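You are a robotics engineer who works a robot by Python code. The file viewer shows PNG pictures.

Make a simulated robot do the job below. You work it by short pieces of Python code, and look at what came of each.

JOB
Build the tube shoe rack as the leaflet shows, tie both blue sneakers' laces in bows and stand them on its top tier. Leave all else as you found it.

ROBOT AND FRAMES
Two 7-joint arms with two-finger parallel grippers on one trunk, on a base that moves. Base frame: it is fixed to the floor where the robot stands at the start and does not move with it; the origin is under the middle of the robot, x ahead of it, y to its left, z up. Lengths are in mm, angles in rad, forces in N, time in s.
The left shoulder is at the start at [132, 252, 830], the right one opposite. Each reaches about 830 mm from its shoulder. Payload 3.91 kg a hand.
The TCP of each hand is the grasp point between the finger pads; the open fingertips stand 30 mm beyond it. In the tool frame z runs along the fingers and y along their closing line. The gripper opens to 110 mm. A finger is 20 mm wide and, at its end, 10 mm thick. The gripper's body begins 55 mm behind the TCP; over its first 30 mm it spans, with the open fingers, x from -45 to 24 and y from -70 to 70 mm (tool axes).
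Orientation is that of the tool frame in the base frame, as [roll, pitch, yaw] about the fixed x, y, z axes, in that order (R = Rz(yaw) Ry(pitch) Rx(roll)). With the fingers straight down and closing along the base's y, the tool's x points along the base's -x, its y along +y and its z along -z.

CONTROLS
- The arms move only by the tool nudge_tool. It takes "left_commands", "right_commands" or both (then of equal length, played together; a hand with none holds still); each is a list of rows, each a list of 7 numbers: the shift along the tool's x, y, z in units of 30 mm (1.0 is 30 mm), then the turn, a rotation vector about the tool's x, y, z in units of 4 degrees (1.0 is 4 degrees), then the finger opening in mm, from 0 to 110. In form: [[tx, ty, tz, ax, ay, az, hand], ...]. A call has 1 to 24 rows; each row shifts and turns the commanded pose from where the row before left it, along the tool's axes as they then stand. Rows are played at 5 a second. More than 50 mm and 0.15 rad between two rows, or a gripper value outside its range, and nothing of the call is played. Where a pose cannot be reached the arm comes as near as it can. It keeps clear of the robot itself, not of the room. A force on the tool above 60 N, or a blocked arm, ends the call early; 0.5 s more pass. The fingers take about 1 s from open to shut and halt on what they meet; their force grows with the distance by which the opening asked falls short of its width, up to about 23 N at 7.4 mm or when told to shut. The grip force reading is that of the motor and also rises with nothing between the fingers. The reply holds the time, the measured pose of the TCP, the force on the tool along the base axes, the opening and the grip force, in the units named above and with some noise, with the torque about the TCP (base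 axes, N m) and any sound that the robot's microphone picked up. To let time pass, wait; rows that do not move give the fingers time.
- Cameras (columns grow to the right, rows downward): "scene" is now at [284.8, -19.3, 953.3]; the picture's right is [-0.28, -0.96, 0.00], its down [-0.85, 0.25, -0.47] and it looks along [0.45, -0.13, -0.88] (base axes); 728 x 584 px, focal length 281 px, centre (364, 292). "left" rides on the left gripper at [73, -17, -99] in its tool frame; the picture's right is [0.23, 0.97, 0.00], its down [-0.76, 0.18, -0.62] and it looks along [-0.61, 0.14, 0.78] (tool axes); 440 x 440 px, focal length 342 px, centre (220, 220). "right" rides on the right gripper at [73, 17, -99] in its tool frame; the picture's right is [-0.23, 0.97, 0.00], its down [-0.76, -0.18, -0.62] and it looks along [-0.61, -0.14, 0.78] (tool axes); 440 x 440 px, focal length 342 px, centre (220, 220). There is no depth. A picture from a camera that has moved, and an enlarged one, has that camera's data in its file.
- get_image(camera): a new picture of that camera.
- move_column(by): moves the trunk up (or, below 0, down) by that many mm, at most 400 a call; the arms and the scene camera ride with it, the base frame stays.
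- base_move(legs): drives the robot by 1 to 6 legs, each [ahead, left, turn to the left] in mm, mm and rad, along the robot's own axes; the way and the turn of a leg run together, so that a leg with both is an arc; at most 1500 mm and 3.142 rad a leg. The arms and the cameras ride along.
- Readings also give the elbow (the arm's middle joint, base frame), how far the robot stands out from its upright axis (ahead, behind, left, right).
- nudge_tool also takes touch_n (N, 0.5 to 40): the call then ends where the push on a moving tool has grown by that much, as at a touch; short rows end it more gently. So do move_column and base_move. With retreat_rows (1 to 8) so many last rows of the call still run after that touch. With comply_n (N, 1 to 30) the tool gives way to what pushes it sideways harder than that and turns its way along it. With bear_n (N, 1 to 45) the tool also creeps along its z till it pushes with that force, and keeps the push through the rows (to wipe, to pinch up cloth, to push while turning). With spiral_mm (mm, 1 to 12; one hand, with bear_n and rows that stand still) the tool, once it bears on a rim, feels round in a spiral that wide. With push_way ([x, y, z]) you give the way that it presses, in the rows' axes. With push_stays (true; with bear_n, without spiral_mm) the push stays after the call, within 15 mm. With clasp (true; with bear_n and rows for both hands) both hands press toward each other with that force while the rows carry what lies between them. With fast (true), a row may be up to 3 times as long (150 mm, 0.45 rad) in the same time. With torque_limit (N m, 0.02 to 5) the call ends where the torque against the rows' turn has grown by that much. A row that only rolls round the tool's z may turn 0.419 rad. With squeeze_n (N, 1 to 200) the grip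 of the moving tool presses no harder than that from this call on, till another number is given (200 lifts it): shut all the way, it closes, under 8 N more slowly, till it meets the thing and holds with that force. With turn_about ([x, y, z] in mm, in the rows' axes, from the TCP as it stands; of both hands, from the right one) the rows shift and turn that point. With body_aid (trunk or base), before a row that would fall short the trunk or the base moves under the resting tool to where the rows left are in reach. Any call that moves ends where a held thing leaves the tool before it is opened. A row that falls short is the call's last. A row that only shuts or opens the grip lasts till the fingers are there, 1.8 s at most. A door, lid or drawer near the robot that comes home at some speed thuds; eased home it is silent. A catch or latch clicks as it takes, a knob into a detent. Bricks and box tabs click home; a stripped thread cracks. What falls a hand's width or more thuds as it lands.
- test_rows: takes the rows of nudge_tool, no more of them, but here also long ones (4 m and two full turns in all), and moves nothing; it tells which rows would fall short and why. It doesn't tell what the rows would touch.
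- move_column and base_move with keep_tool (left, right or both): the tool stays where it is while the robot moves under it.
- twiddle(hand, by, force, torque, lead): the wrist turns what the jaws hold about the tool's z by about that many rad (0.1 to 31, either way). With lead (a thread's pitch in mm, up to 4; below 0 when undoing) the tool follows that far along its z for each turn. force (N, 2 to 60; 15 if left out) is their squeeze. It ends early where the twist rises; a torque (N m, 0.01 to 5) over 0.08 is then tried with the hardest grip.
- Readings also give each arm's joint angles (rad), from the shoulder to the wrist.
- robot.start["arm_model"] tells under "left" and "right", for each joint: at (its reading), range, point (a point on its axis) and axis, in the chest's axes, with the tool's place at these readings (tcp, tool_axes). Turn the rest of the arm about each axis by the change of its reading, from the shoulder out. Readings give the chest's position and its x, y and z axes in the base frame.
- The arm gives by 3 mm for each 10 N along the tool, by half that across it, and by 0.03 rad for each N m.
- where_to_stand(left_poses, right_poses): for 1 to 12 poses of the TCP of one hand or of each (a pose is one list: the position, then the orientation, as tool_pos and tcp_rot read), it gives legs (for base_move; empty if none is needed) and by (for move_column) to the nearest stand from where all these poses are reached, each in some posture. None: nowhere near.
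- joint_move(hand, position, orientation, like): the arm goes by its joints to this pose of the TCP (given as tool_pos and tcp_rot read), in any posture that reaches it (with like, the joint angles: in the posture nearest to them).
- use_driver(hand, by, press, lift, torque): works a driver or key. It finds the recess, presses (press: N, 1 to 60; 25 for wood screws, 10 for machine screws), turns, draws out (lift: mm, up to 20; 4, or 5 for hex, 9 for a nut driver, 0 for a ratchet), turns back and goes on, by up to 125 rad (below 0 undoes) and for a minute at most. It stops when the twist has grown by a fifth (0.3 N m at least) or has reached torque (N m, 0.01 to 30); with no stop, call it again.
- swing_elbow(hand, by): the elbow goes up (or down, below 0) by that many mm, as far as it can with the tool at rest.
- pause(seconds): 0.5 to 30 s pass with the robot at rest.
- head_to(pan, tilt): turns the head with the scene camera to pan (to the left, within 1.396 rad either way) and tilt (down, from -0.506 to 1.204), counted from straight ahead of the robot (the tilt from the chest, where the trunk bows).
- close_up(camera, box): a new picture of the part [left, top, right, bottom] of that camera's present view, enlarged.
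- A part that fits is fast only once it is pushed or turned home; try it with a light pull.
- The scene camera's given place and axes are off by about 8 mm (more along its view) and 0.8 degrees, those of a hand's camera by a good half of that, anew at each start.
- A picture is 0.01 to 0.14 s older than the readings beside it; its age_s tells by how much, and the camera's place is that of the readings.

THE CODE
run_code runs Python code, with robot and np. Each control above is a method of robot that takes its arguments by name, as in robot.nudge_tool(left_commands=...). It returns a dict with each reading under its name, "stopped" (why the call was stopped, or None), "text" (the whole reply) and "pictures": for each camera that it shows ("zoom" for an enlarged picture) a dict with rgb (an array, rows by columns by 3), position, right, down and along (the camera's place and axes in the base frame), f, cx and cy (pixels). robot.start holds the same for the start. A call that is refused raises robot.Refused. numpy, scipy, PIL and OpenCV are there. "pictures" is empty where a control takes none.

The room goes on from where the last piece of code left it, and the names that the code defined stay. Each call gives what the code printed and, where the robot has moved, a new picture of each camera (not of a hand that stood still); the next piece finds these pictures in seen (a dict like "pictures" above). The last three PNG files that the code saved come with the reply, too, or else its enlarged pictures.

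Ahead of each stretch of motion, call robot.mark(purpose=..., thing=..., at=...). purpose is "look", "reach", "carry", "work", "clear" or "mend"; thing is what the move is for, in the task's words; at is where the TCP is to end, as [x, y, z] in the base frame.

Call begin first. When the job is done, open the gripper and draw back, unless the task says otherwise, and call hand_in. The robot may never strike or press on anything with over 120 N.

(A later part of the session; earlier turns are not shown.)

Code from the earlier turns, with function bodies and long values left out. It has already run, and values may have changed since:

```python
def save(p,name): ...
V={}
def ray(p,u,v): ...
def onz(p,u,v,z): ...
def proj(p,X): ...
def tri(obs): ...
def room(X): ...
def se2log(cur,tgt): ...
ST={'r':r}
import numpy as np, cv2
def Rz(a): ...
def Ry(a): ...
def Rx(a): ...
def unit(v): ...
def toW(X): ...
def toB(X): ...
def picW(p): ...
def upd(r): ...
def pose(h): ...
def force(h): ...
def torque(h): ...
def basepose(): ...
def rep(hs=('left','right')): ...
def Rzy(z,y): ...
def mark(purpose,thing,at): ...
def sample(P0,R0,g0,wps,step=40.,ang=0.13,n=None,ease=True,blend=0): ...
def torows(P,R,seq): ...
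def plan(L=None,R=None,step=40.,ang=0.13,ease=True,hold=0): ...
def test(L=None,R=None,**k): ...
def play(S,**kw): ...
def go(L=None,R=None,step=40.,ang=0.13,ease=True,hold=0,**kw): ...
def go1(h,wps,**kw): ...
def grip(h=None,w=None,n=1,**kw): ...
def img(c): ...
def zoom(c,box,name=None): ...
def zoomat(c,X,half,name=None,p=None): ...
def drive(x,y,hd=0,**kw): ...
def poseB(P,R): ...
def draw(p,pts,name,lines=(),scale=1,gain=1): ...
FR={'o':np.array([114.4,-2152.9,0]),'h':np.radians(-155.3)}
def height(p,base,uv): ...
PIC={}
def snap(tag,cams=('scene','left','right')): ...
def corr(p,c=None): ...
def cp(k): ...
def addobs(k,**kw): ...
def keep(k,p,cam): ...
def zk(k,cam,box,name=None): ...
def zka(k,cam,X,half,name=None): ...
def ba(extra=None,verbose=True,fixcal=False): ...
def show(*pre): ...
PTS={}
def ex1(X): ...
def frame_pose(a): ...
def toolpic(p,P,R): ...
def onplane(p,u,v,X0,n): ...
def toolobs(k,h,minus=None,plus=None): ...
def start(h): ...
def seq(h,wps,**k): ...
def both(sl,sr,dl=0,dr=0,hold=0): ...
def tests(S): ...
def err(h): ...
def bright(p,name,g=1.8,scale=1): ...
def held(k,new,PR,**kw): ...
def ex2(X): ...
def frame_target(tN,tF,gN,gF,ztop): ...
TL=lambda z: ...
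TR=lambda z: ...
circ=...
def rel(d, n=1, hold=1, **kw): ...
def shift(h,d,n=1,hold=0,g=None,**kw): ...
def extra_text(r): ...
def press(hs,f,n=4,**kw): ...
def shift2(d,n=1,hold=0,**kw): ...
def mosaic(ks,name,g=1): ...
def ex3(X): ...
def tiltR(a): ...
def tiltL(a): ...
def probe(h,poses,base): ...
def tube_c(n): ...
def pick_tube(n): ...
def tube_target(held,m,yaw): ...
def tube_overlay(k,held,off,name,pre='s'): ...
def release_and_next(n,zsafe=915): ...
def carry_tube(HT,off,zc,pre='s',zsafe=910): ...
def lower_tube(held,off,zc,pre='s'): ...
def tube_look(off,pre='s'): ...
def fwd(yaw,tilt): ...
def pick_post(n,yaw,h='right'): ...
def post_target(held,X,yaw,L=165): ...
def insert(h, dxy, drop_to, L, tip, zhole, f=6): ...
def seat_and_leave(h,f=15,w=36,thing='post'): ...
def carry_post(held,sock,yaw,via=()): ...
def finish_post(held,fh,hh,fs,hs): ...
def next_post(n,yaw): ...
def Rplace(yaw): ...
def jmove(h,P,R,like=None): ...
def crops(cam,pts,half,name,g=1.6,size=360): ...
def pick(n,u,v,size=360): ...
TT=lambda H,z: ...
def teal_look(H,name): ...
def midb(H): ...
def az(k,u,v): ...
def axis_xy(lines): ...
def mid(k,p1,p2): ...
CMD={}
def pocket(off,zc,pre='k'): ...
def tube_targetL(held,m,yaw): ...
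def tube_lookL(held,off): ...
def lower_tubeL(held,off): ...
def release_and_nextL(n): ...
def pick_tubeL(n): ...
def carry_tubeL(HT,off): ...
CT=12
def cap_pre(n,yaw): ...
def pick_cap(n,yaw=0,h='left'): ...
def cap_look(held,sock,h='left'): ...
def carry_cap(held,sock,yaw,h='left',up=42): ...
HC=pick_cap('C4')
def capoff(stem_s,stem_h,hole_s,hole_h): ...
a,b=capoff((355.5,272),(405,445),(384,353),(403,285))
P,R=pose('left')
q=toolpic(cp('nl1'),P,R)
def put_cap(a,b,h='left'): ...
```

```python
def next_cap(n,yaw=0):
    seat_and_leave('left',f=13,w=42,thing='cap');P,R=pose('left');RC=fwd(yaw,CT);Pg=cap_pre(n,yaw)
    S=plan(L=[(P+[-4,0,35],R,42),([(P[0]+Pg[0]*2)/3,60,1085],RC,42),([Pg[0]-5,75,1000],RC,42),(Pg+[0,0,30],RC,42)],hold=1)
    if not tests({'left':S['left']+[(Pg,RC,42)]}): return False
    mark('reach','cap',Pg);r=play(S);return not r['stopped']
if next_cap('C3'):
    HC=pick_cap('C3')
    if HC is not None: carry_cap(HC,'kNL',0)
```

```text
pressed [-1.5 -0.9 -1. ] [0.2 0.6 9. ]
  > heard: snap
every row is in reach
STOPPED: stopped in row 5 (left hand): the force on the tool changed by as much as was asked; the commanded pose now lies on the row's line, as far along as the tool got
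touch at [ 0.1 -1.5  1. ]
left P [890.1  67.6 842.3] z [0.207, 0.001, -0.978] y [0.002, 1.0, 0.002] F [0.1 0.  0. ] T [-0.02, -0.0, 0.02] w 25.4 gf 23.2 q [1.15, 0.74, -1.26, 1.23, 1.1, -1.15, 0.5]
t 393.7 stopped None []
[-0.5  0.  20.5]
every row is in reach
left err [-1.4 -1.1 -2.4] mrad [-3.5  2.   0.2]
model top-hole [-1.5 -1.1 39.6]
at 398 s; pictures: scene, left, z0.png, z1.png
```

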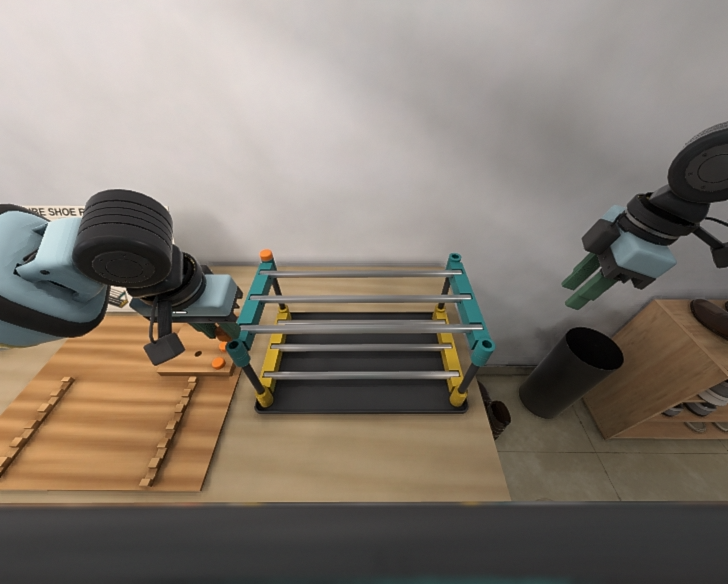

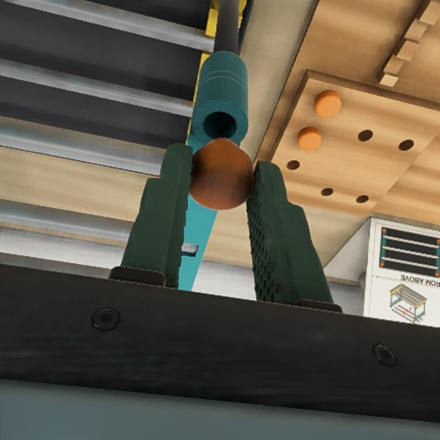

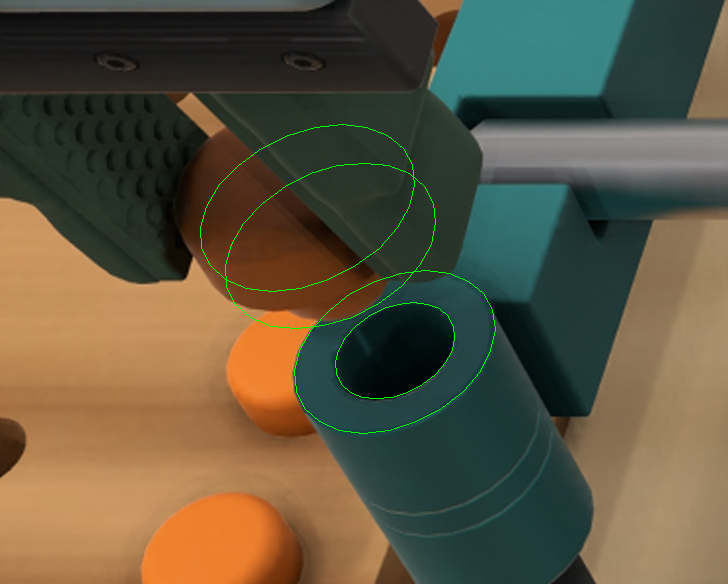

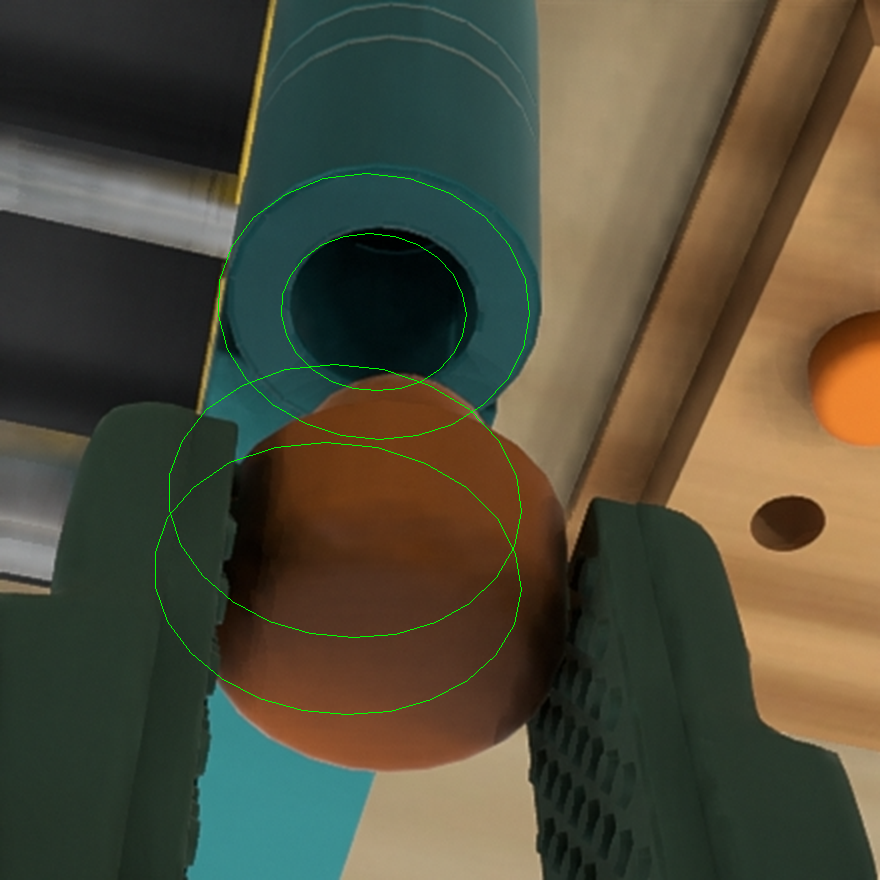

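```python
def heard(r): 
    s=[l for l in r['text'].split('\n') if 'heard' in l]
    if s: print('   ',s)
    return bool(s)
def put_cap(a,b,h='left'):
    P,R=pose(h);d=a-b;mark('work','cap into its socket',P-[0,0,30])
    shift(h,[-d[0],-d[1],-(d[2]-4)],n=2,hold=1)
    r=shift(h,[0,0,-19],n=5,touch_n=6);heard(r)
    dep=P[2]-pose(h)[0][2]-d[2];print('depth',dep);return dep
def press_home(h,f=30,thing='cap',w=42):
    P0,R=pose(h)
    r=shift(h,[0,0,-f*0.36],n=4,hold=1);print('pressed',pose(h)[0]-P0,force(h));s=heard(r)
    r=shift(h,[0,0,f*0.36-1.5],n=2);heard(r)
    return s
a,b=capoff((337,278),(400,452),(395,350),(384,306))
print('by height', onz(cp('ns1'),337,278,b[2]+15)-onz(cp('ns1'),395,350,b[2]), onz(cp('nl1'),400/2,452/2,b[2]+15)-onz(cp('nl1'),384/2,306/2,b[2]))
draw(cp('ns1'),[],'z0.png',lines=[circ(a,7.7),circ(a+[0,0,12],14),circ(b,8.3)])
```

```text
stem [ 719.2  -57.1 1034.6] [0.0, 0.0] hole [ 718.3  -59.7 1016.7] [0.5, 0.5] [ 1.   2.6 17.8]
by height [ 2.3  4.1 15. ] [ 3.9  3.1 15. ]
at 398 s; pictures: z0.png
```

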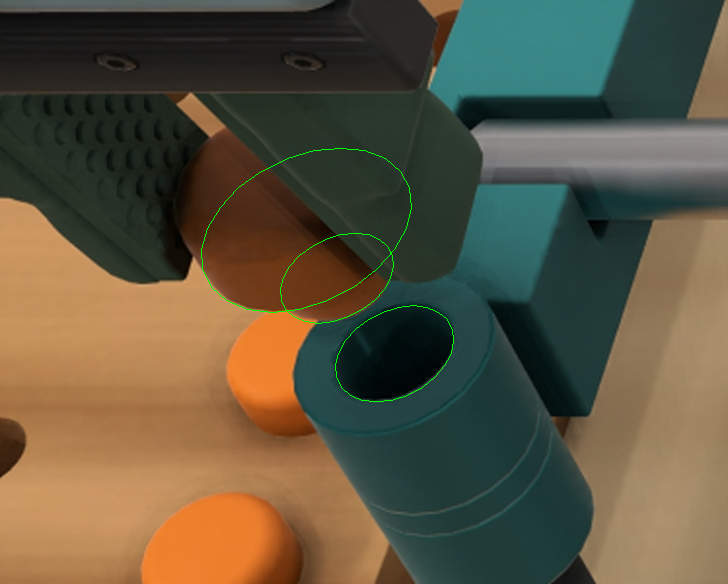

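```python
d=put_cap(a,b)
if d>8: press_home('left',30)
zka('ns1','scene',PTS['kNL']+[0,0,15],25,'z0.png');
```

```text
STOPPED: stopped in row 5 (left hand): the force on the tool changed by as much as was asked; the commanded pose now lies on the row's line, as far along as the tool got
depth 8.852523248577654
pressed [ 0.2 -0.4 -2.8] [-0.6 -0.1 19.5]
    ['heard: snap']
at 403 s; pictures: scene, left, z0.png
```

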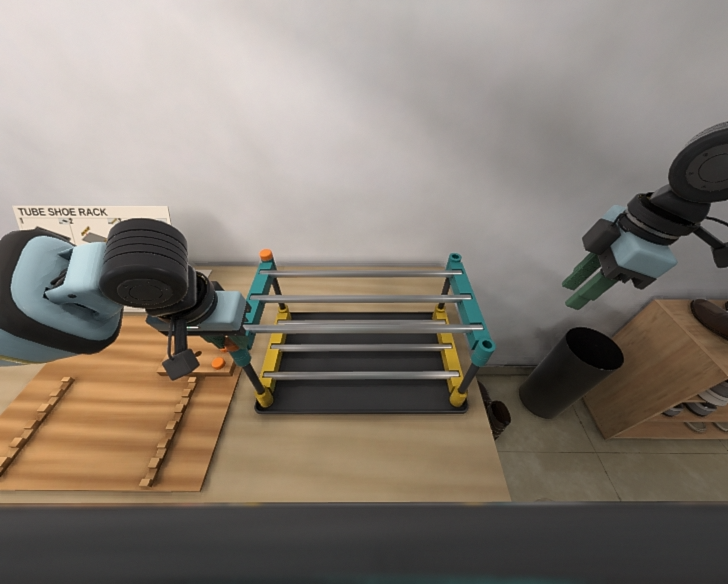

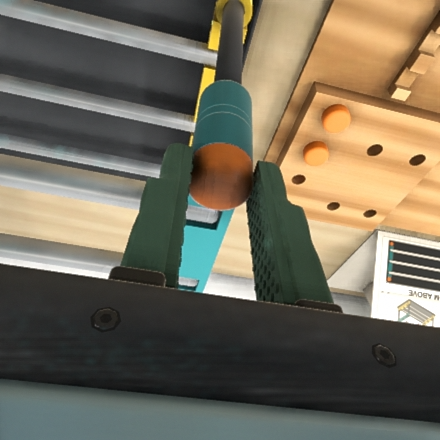

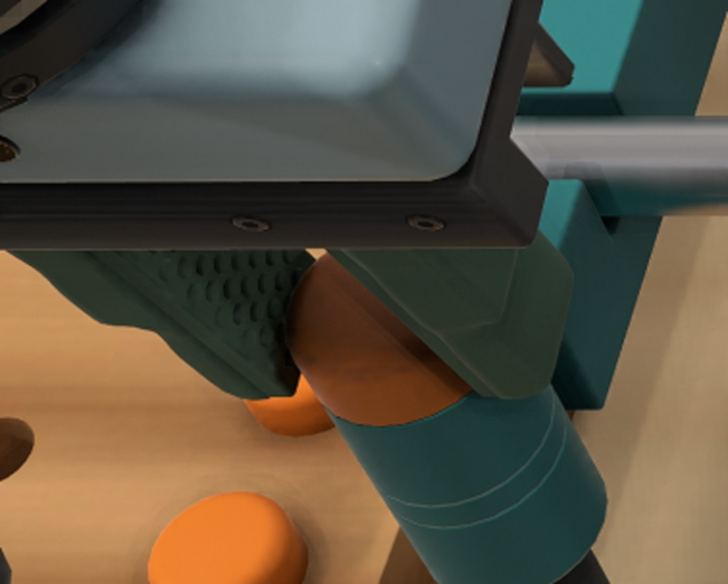

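```python
def next_cap(n,yaw=0):
    mark('clear','cap',pose('left')[0]+[0,0,50]);grip('left',42);CMD['left']=None
    P,R=pose('left');RC=fwd(yaw,CT);Pg=cap_pre(n,yaw)
    S=plan(L=[(P+[-4,0,35],R,42),([(P[0]+Pg[0]*2)/3,50,1090],RC,42),([Pg[0]-5,75,1000],RC,42),(Pg+[0,0,30],RC,42)],hold=1)
    if not tests({'left':S['left']+[(Pg,RC,42)]}): return False
    mark('reach','cap',Pg);r=play(S);return not r['stopped']
def cap_to(held,sock,yaw,h='left',up=42):
    Q,M=post_target(held,PTS[sock]+[0,0,up],yaw,L=0);CMD[h]=None
    S=plan(L=[(Q+[-5,25,25],M,0),(Q,M,0)],hold=2)
    if not tests({'left':S['left']+[(Q-[0,0,35],M,0)]}): return False
    r=play(S);err(h)
    if r['stopped']: return False
    cap_look(held,sock);return True
if next_cap('C2'):
    HC=pick_cap('C2')
    if HC is not None:
        P,R=pose('left');CMD['left']=None;mark('carry','cap',PTS['kFR']+[0,0,30])
        go(L=[([P[0]-8,P[1]+5,1020],R,0),([840,20,1105],R,0),([860,-150,1110],fwd(-10,CT),0)])
        drive(345,-480,0);CMD={}
        cap_to(HC,'kFR',-20)
```

```text
every row is in reach
STOPPED: stopped in row 5 (left hand): the force on the tool changed by as much as was asked; the commanded pose now lies on the row's line, as far along as the tool got
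touch at [ 0.8 -2.5  0.6]
left P [839.9  69.1 841.1] z [0.211, 0.002, -0.977] y [0.003, 1.0, 0.003] F [0.  0.1 0. ] T [0.0, 0.03, -0.02] w 26.0 gf 23.1 q [1.08, 0.87, -1.26, 1.48, 1.04, -1.15, 0.62]
t 409.8 stopped None []
[-2.3  0.  19.4]
base [ 339.5 -331.2] 0.2 stopped in leg 1: the robot was blocked (the scanner: something stands in the base's way); the commanded pose is now the measured one [562.0, 280.0, 457.0, 620.0]
left hand would fall short: row 7, 8, 9 (row 7: the arm would meet the robot's body; short by 29.0 mm and 0.017 rad; no clear posture reaches the last pose from here; it does with the base 71.0 mm ahead and -71.0 to the left; with body_aid the robot looks for a place from which the rows are in reach)
at 417 s; pictures: scene, right, left
```

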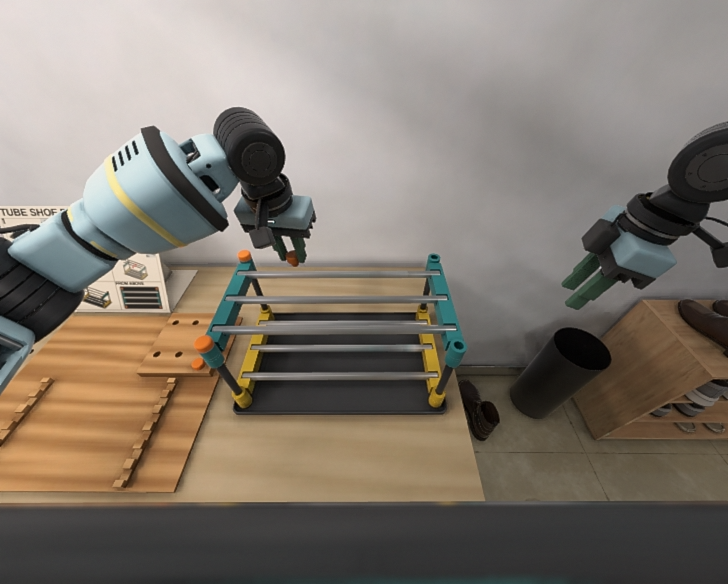

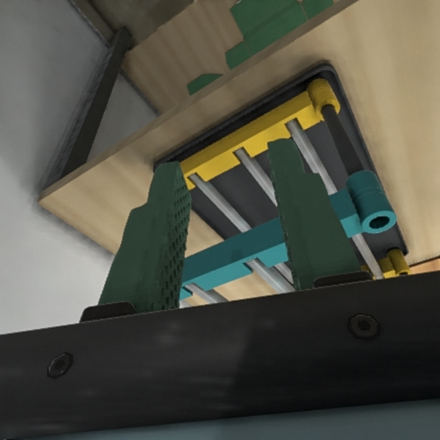

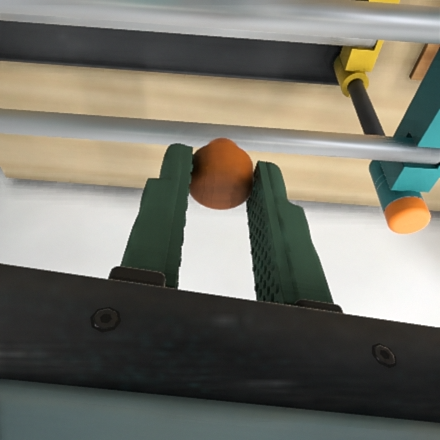

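```python
b0=basepose()
drive(b0[0]-5,b0[1]+5,np.radians(-20));CMD={}
upd(robot.head_to(pan=0.2,tilt=0.8))
cap_to(HC,'kFR',-30)
```

```text
base [ 335.3 -327.3] -20.08 None [562.0, 280.0, 457.0, 621.0]
every row is in reach
left err [ 0.5 -1.9  0.1] mrad [-1.5 -1.4 -1.6]
model top-hole [ 0.5 -2.  42.1]
at 421 s; pictures: scene, right, left, z0.png, z1.png
```

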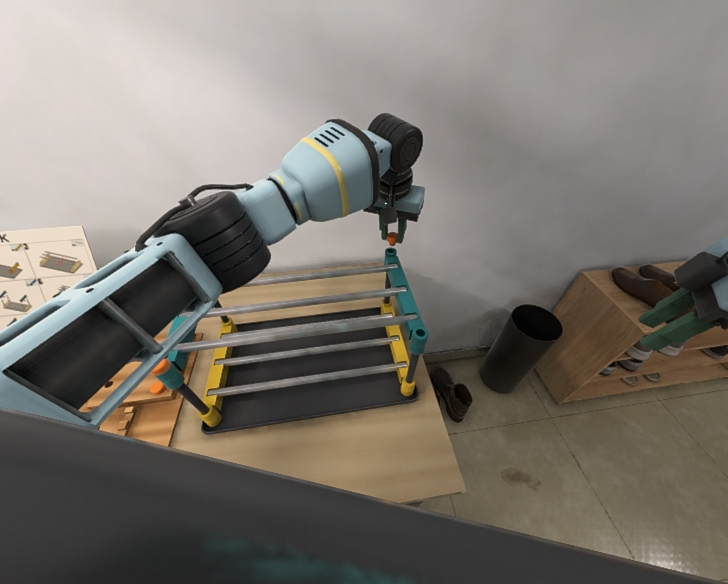

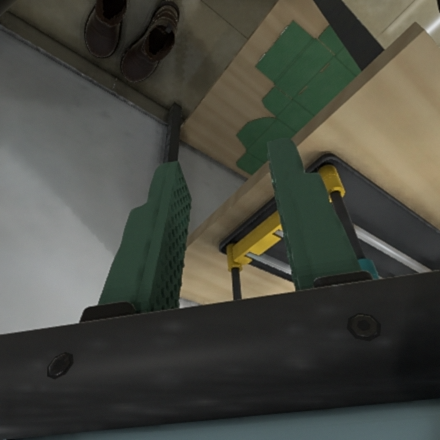

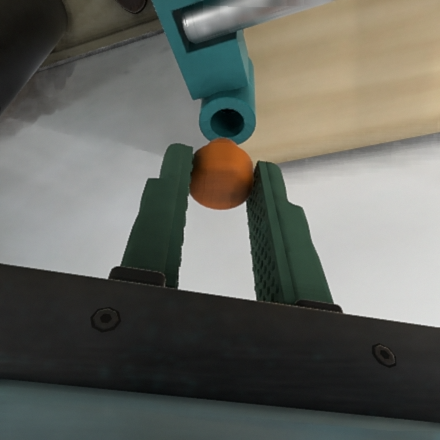

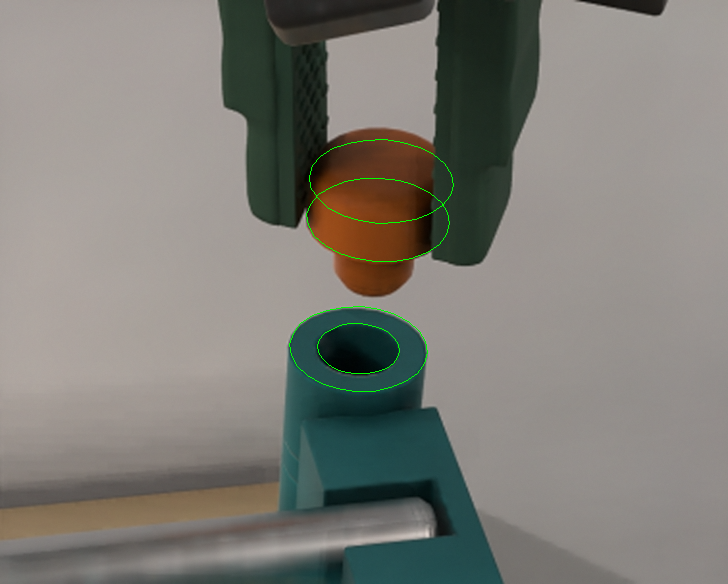

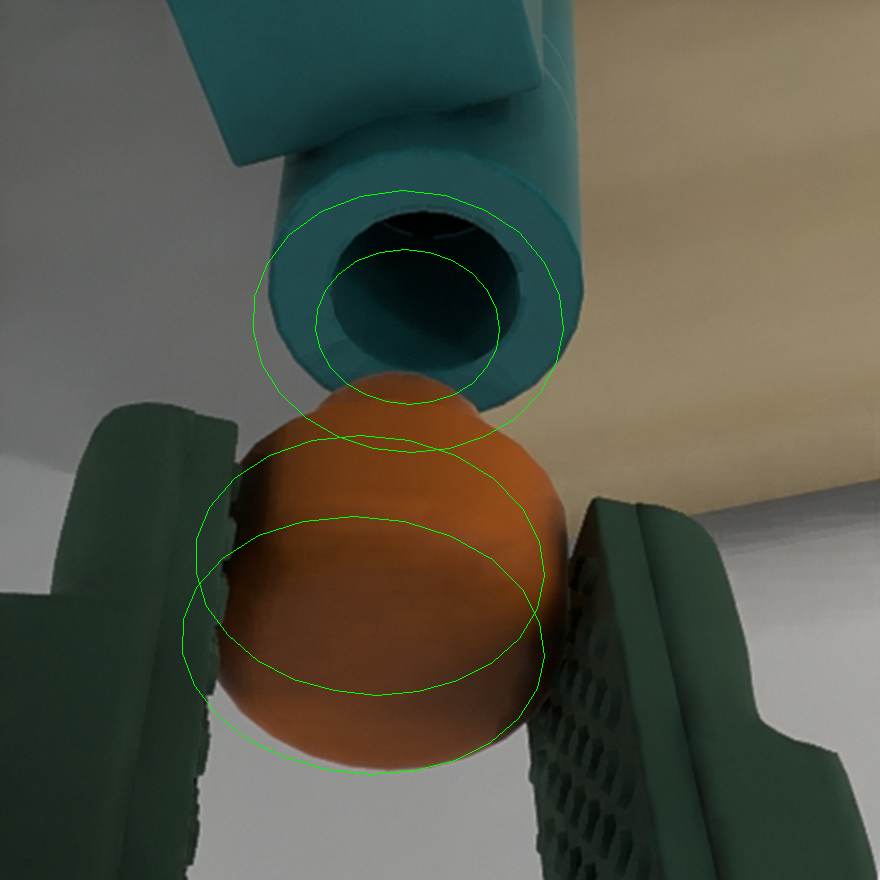

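```python
a,b=capoff((374,271),(398,450),(358,351),(426,291))
def by_size(p,u,v,wpx,D):
    o,d=ray(p,u,v);return o+d*(p['f']*D/wpx)/(d@p['along'])
p=cp('nl1');hb=by_size(p,426/2,286/2,313/2,28.);hb=onz(p,426/2,291/2,hb[2])
head=by_size(p,393/2,600/2,352/2,28.*0.99);print(hb,head)
P,R=pose('left');q=toolpic(p,P,R)
for gap in (16,17.5,19): print(gap,onz(cp('ns1'),374,271,1018.6+gap)-onz(cp('ns1'),358,351,1018.6), onz(p,398/2,450/2,hb[2]+gap)-hb)
```

```text
stem [ 951.8 -491.6 1040.8] [1.0, 1.0] hole [ 949.2 -489.  1023.4] [0.9, 0.9] [ 2.6 -2.6 17.4]
[ 953.8 -489.6 1016.7] [ 956.5 -491.7 1053.2]
16 [ 4.8 -3.3 16. ] [ 4.3 -3.2 16. ]
17.5 [ 2.8 -2.7 17.5] [ 3.2 -2.8 17.5]
19 [ 0.8 -2.2 19. ] [ 2.  -2.3 19. ]
at 421 s; pictures: none, as the robot has not moved
```

```python
d=put_cap(b+[3.0,-2.7,17.3],b)
ok=False
if d>8: ok=press_home('left',32)
zka('ns2','scene',PTS['kFR']+[0,0,15],25,'z2.png')
if ok and next_cap('C1',0):
    HC=pick_cap('C1')
    if HC is not None:
        P,R=pose('left');CMD['left']=None;mark('carry','cap',PTS['kNR']+[0,0,30])
        Q,M=post_target(HC,PTS['kNR']+[0,0,42],-40,L=0)
        S=plan(L=[([P[0]-3,P[1]+5,1020],R,0),([795,20,1105],R,0),(Q+[10,90,35],fwd(-30,CT),0),(Q+[0,10,18],M,0),(Q,M,0)],hold=2)
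        if tests({'left':S['left']+[(Q-[0,0,35],M,0)]}):
            r=play(S)
            if not r['stopped']: cap_look(HC,'kNR')
```

```text
STOPPED: stopped in row 5 (left hand): the force on the tool changed by as much as was asked; the commanded pose now lies on the row's line, as far along as the tool got
depth 10.700000000000045
pressed [ 0.6  1.  -2.9] [ 0.9  0.7 23.3]
    ['heard: snap']
every row is in reach
STOPPED: stopped in row 5 (left hand): the force on the tool changed by as much as was asked; the commanded pose now lies on the row's line, as far along as the tool got
touch at [-0.3 -0.3 -0.2]
left P [793.6  67.9 841.1] z [0.209, 0.001, -0.978] y [0.001, 1.0, 0.002] F [-0.6 -0.3 -0.2] T [0.04, 0.0, -0.05] w 26.0 gf 23.1 q [0.89, 1.57, -1.45, 1.89, 1.07, -0.74, 0.93]
t 435.8 stopped None []
[-0.6  0.  18.4]
every row is in reach
model top-hole [-0.2 -0.3 44.5]
at 442 s; pictures: scene, left, z2.png, z0.png, z1.png
```

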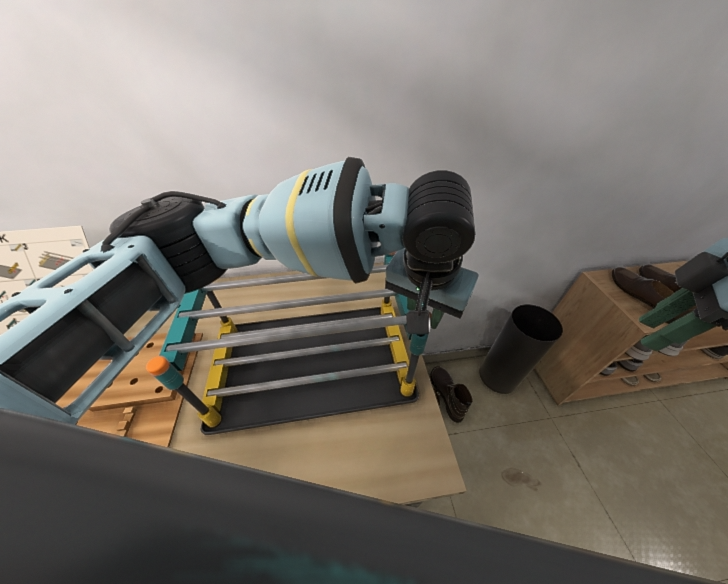

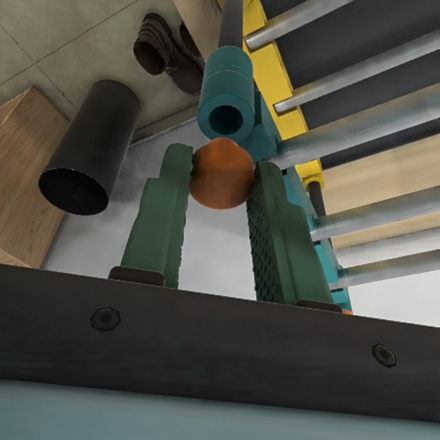

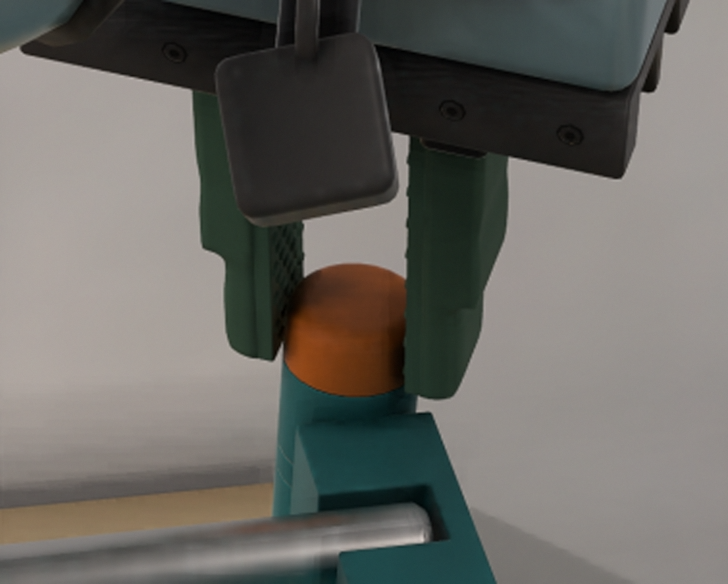

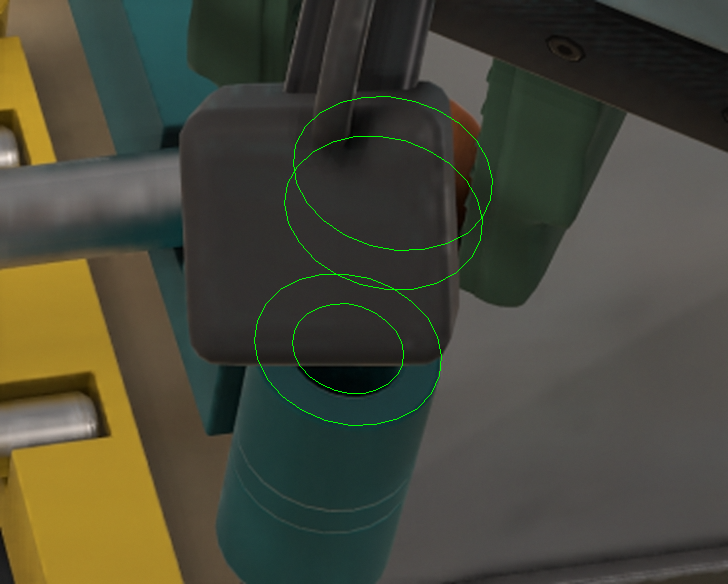

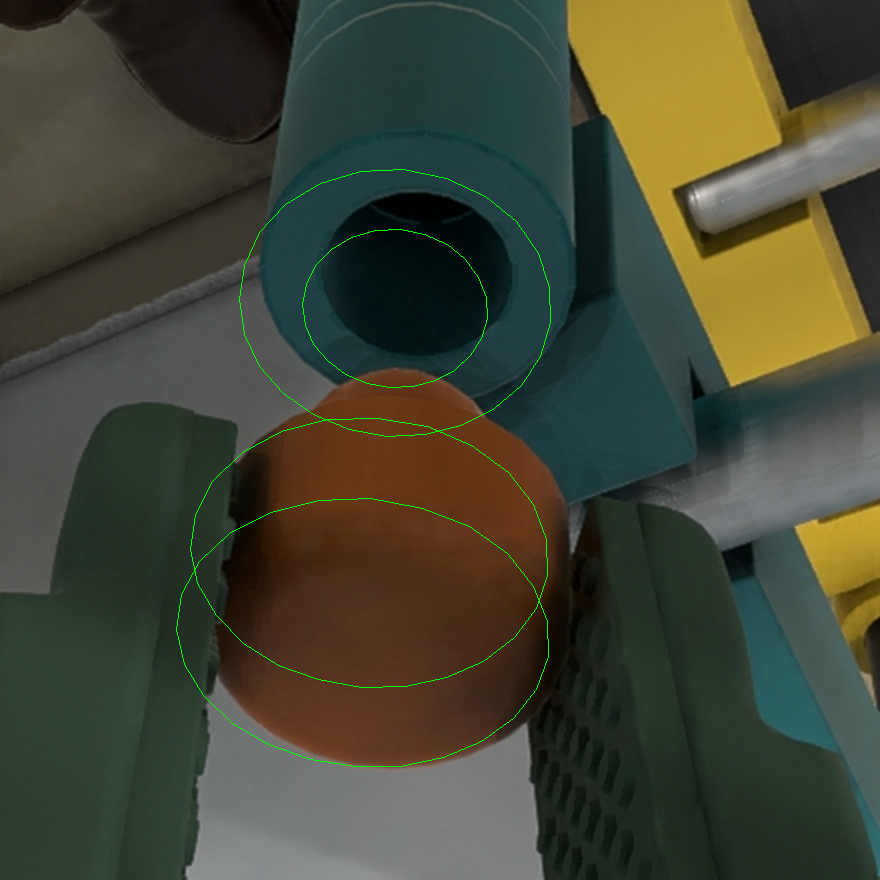

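```python
p=cp('nl1');hb=by_size(p,418/2,268/2,314/2,28.);hb=onz(p,418/2,273/2,hb[2])
head=by_size(p,393/2,598/2,352/2,28.*0.99);a=onz(p,400/2,447/2,head[2]-19.2);print(hb,head,a-hb)
d=put_cap(a,hb)
ok=False
if d>8: ok=press_home('left',32)
if ok:
    mark('clear','cap',pose('left')[0]+[0,0,50]);grip('left',42);CMD={}
    P,R=pose('left')
    go(L=[(P+[-3,3,35],R,42),([640,-60,1110],fwd(-20,CT),42)],R=[([600,-640,1110],fwd(-20,CT),42)])
    zk('fs1','scene',[130,220,480,460],'z0.png')
```

```text
[ 717.3 -489.9 1016.4] [ 721.6 -492.5 1053.4] [ 4.4 -3.1 17.8]
depth 12.269168867980397
pressed [ 1.2  0.5 -1.7] [-0.1  0.9 25.4]
    ['heard: snap']
at 449 s; pictures: scene, right, left, z0.png
```

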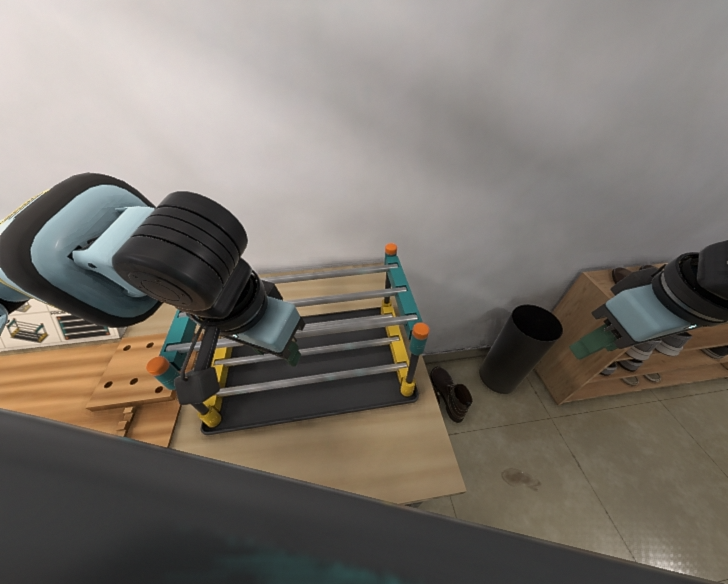

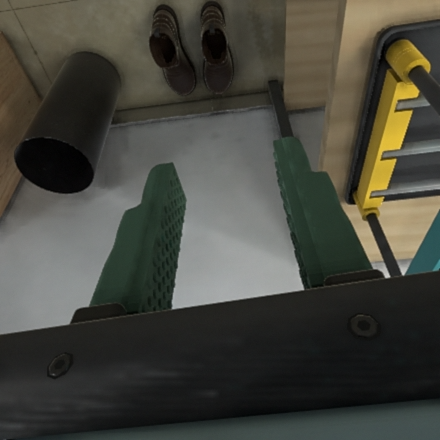

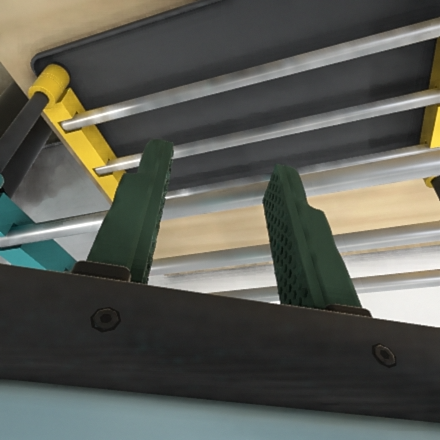

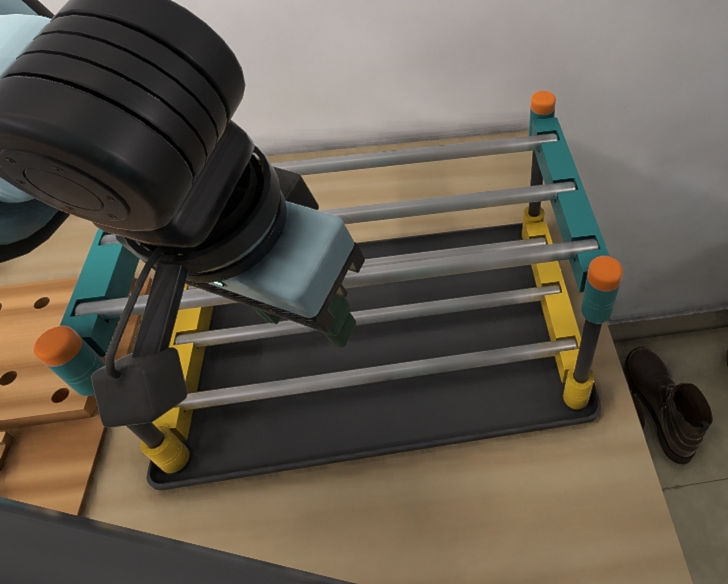

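```python
mark('work','top tube',[762,-276,1043]);CMD={}
Rv=fwd(0,0)
S=plan(L=[([762,-276,1075],Rv,0),([762,-276,1050],Rv,0)],hold=1)
if tests(S):
    play(S);r=shift('left',[0,0,-12],n=4,touch_n=4);heard(r);rep('left')
    press_home('left',45);rep('left')
```

```text
every row is in reach
STOPPED: stopped in row 4 (left hand): the force on the tool changed by as much as was asked; the commanded pose now lies on the row's line, as far along as the tool got
left P [ 763.9 -276.7 1042.5] z [0.002, 0.002, -1.0] y [0.005, 1.0, 0.002] F [-0.1  0.  -0.1] T [-0.0, -0.01, -0.01] w 0.0 gf 16.5 q [1.48, 0.8, -1.32, 2.07, 1.44, -1.71, 1.58]
t 452.6 stopped stopped in row 4 (left hand): the force on the tool changed by as much as was asked; the commanded pose now lies on the row's line, as far along as the tool got []
pressed [ 0.8 -1.9 -1.5] [-0.5  1.3 38.5]
left P [ 763.9 -276.8 1041.6] z [0.004, -0.001, -1.0] y [0.003, 1.0, -0.001] F [-0.8 -0.4  4.1] T [-0.01, 0.04, 0.03] w 0.0 gf 16.4 q [1.48, 0.8, -1.31, 2.08, 1.44, -1.72, 1.58]
t 455.1 stopped None []
at 455 s; pictures: scene, left
```

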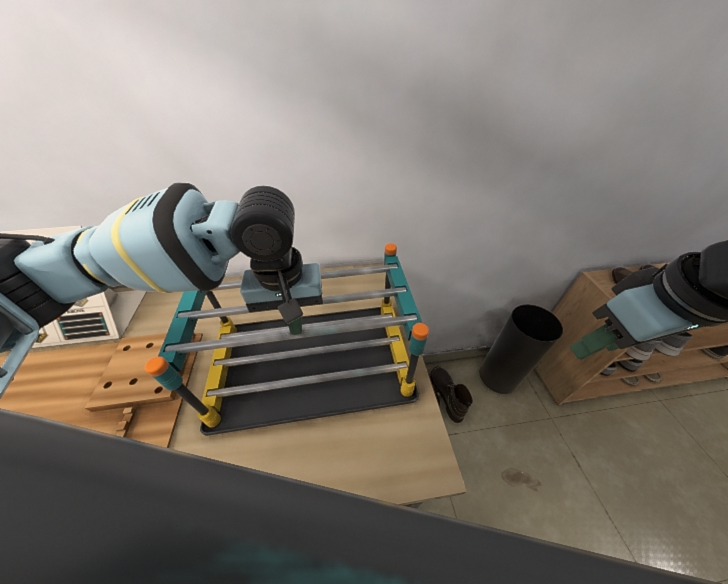

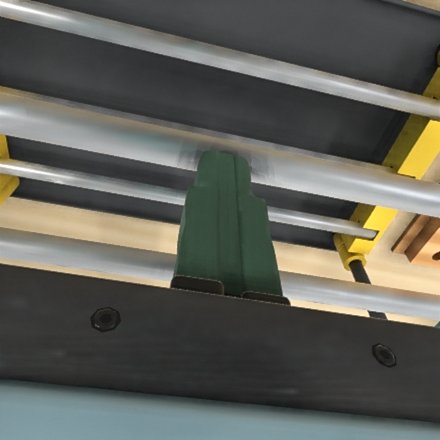

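```python
mark('clear','top tube',[700,-150,1110]);CMD={}
P,R=pose('left')
go(L=[(P+[-3,0,35],R,20),([720,-170,1110],fwd(-20,CT),40)])
FRB=dict(FR)
s=dict(robot.start['pictures']['scene']);s['cam']='scene';s=corr(s)
l=dict(V['l2z']);l['cam']='left';l=corr(l)
l0=dict(robot.start['pictures']['left']);l0['cam']='left';l0=corr(l0)
def z2s(u,v): return (170+ (u-364)/2.433+120, 150+v/2.433)
pts={'tongueL':(z2s(316,302),(245,166)),'tongueR':(z2s(432,230),(143,186)),'agletL':(z2s(318,477),(315,58)),'corner':(z2s(213,514),(392,69)),'eyeLL':(z2s(272,288),(266,190)),'backR':(z2s(437,27),(95,383))}
th=np.radians(24.0);A=np.array([np.cos(th),np.sin(th),0]);B=np.array([-np.sin(th),np.cos(th),0])
for n,(a,b) in pts.items():
    X,e=tri([(s,*a),(l,*b)]);print(n,X,room(X),e)
print(room(onz(s,285,398,0)),room(onz(s,380,322,0)),room(onz(s,415,222,0)),room(onz(s,0,515,0)))
print(ST['all']['robot x, y, heading'])
```

```text
tongueL [560.1  60.  555.5] [ 536.1 -173.   555.5] [1.1, 1.1]
tongueR [599.4 -28.2 553.6] [ 536.1 -269.6  553.6] [0.7, 0.7]
agletL [482.8 102.3 440.4] [ 482.7 -102.9  440.4] [0.4, 0.4]
corner [472.2 176.2 453. ] [503.1 -31.1 453. ] [0.3, 0.3]
eyeLL [571.2  83.1 568.7] [ 555.6 -156.4  568.7] [0.3, 0.3]
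backR [851.7 -81.4 526.2] [ 745.  -420.8  526.2] [1.0, 1.0]
[508.2 -19.1   0. ] [ 506.1 -423.9   -0. ] [ 759.  -856.5    0. ] [753.7 733.2   0. ]
[-326.9, -1995.7, -3.061]
at 457 s; pictures: scene, left
```

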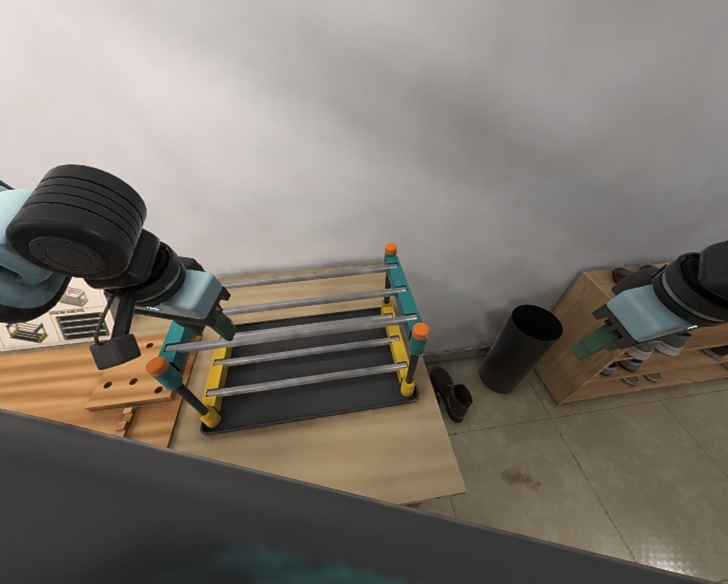

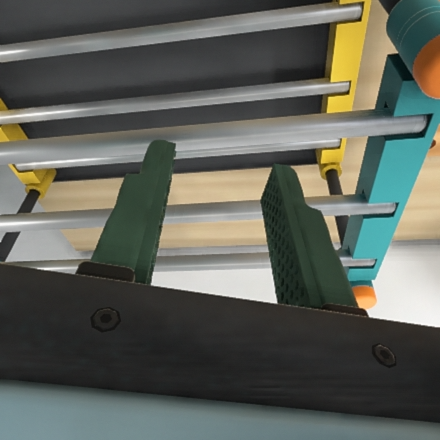

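```python
PTSB=dict(PTS);PICB=dict(PIC)
FR.update(o=np.array([0.,0,0]),h=np.radians(24.0),R=Rz(24.0));CMD={}
cur=basepose();print(cur)
w1=[-720,-1600,np.radians(145)];w2=[-330,-750,np.radians(70)];w3=[90,-200,0]
legs=[se2log(cur,w1),se2log(w1,w2),se2log(w2,w3)];print(legs)
mark('reach','blue sneakers',[520,-180,700])
r=upd(robot.base_move(legs=legs));print(r['stopped'],basepose(),r['stands out'])
upd(robot.head_to(pan=0,tilt=0.95))
if not r['stopped']:
    r=upd(robot.move_column(by=-400));print(r['stopped'],r['stands out'],r['trunk travel left (down, up)'])
rep();PIC={};snap('a')
zk('as1','scene',[250,150,520,400],'z0.png');print(PIC['as']['position'])
```

```text
[-1110.4 -1690.2     2.8]
[[-306.953353705133, -259.4148835365103, -0.2725788713091686], [745.4790019886964, -674.6981561814152, -1.3089969389957474], [702.3863893835363, 223.259884733132, -1.2217304763960306]]
None [ 168.4 -224.8   -0.1] [416.0, 280.0, 625.0, 600.0]
None [444.0, 321.0, 626.0, 604.0] [-103.0, 412.0]
left P [479.9  43.8 552.1] z [-0.377, 0.021, -0.926] y [0.053, 0.999, 0.001] F [0.1 0.1 0.3] T [0.0, 0.01, -0.03] w 39.9 gf 0.1 q [1.51, 1.24, -1.11, 2.5, 1.5, -1.7, 1.22]
right P [ 554.7 -496.2  672.9] z [0.076, 0.078, -0.994] y [-0.388, 0.921, 0.042] F [-0.2  0.4 -0.7] T [-0.02, 0.03, 0.0] w 39.7 gf 0.0 q [1.64, 1.04, -0.65, 2.51, 1.54, -1.91, 0.85]
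t 475.7 stopped None []
[ 465.6 -237.4  966.6]
at 476 s; pictures: scene, right, left, z0.png
```

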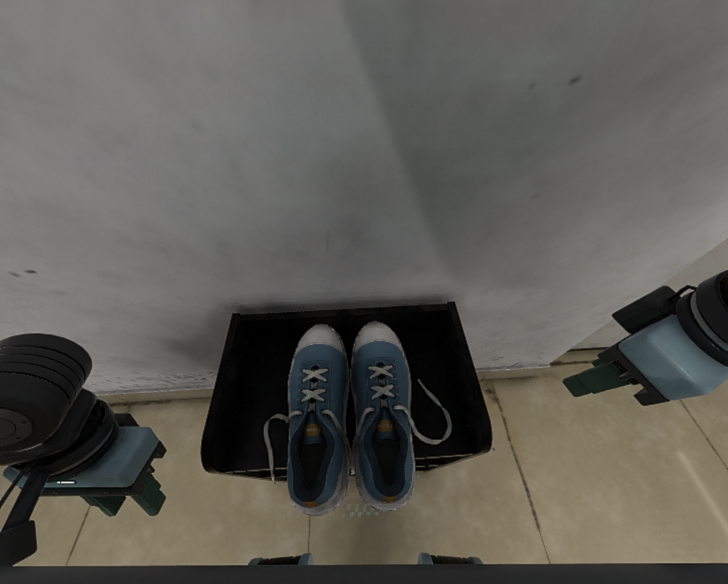

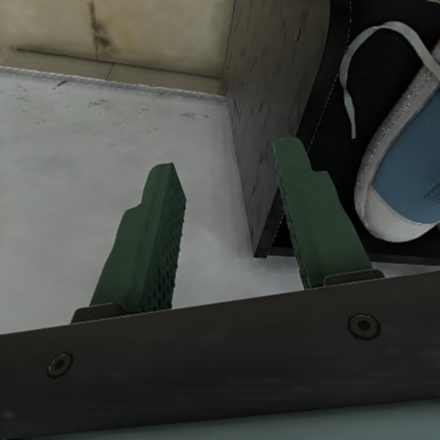

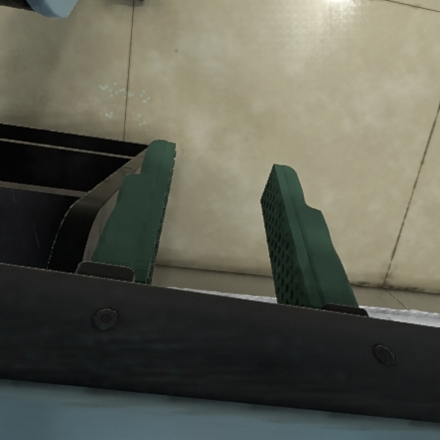

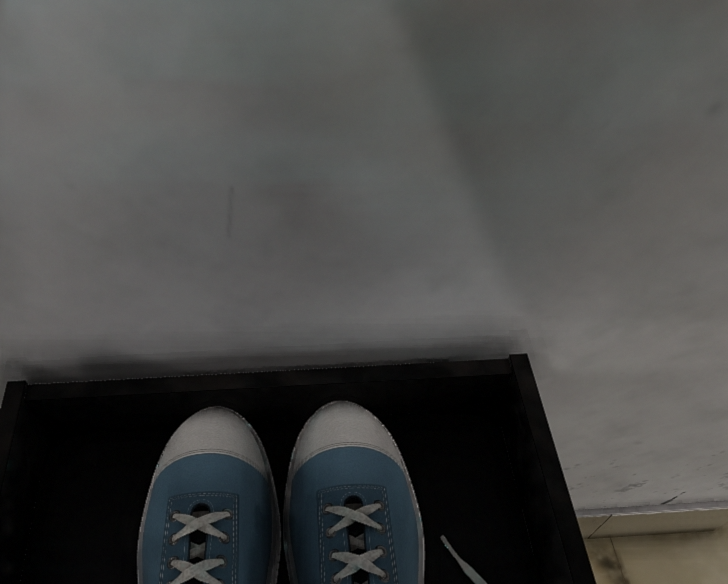

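```python
print(np.degrees(basepose()[2]))
bright(zk('as1','scene',[250,315,470,525]),'z0.png',1.5)
bright(zk('as2','scene',[258,370,368,490]),'z1.png',1.5)
bright(zk('as3','scene',[345,365,460,480]),'z2.png',1.5)
```

```text
-3.3162235957772777
at 476 s; pictures: z0.png, z1.png, z2.png
```

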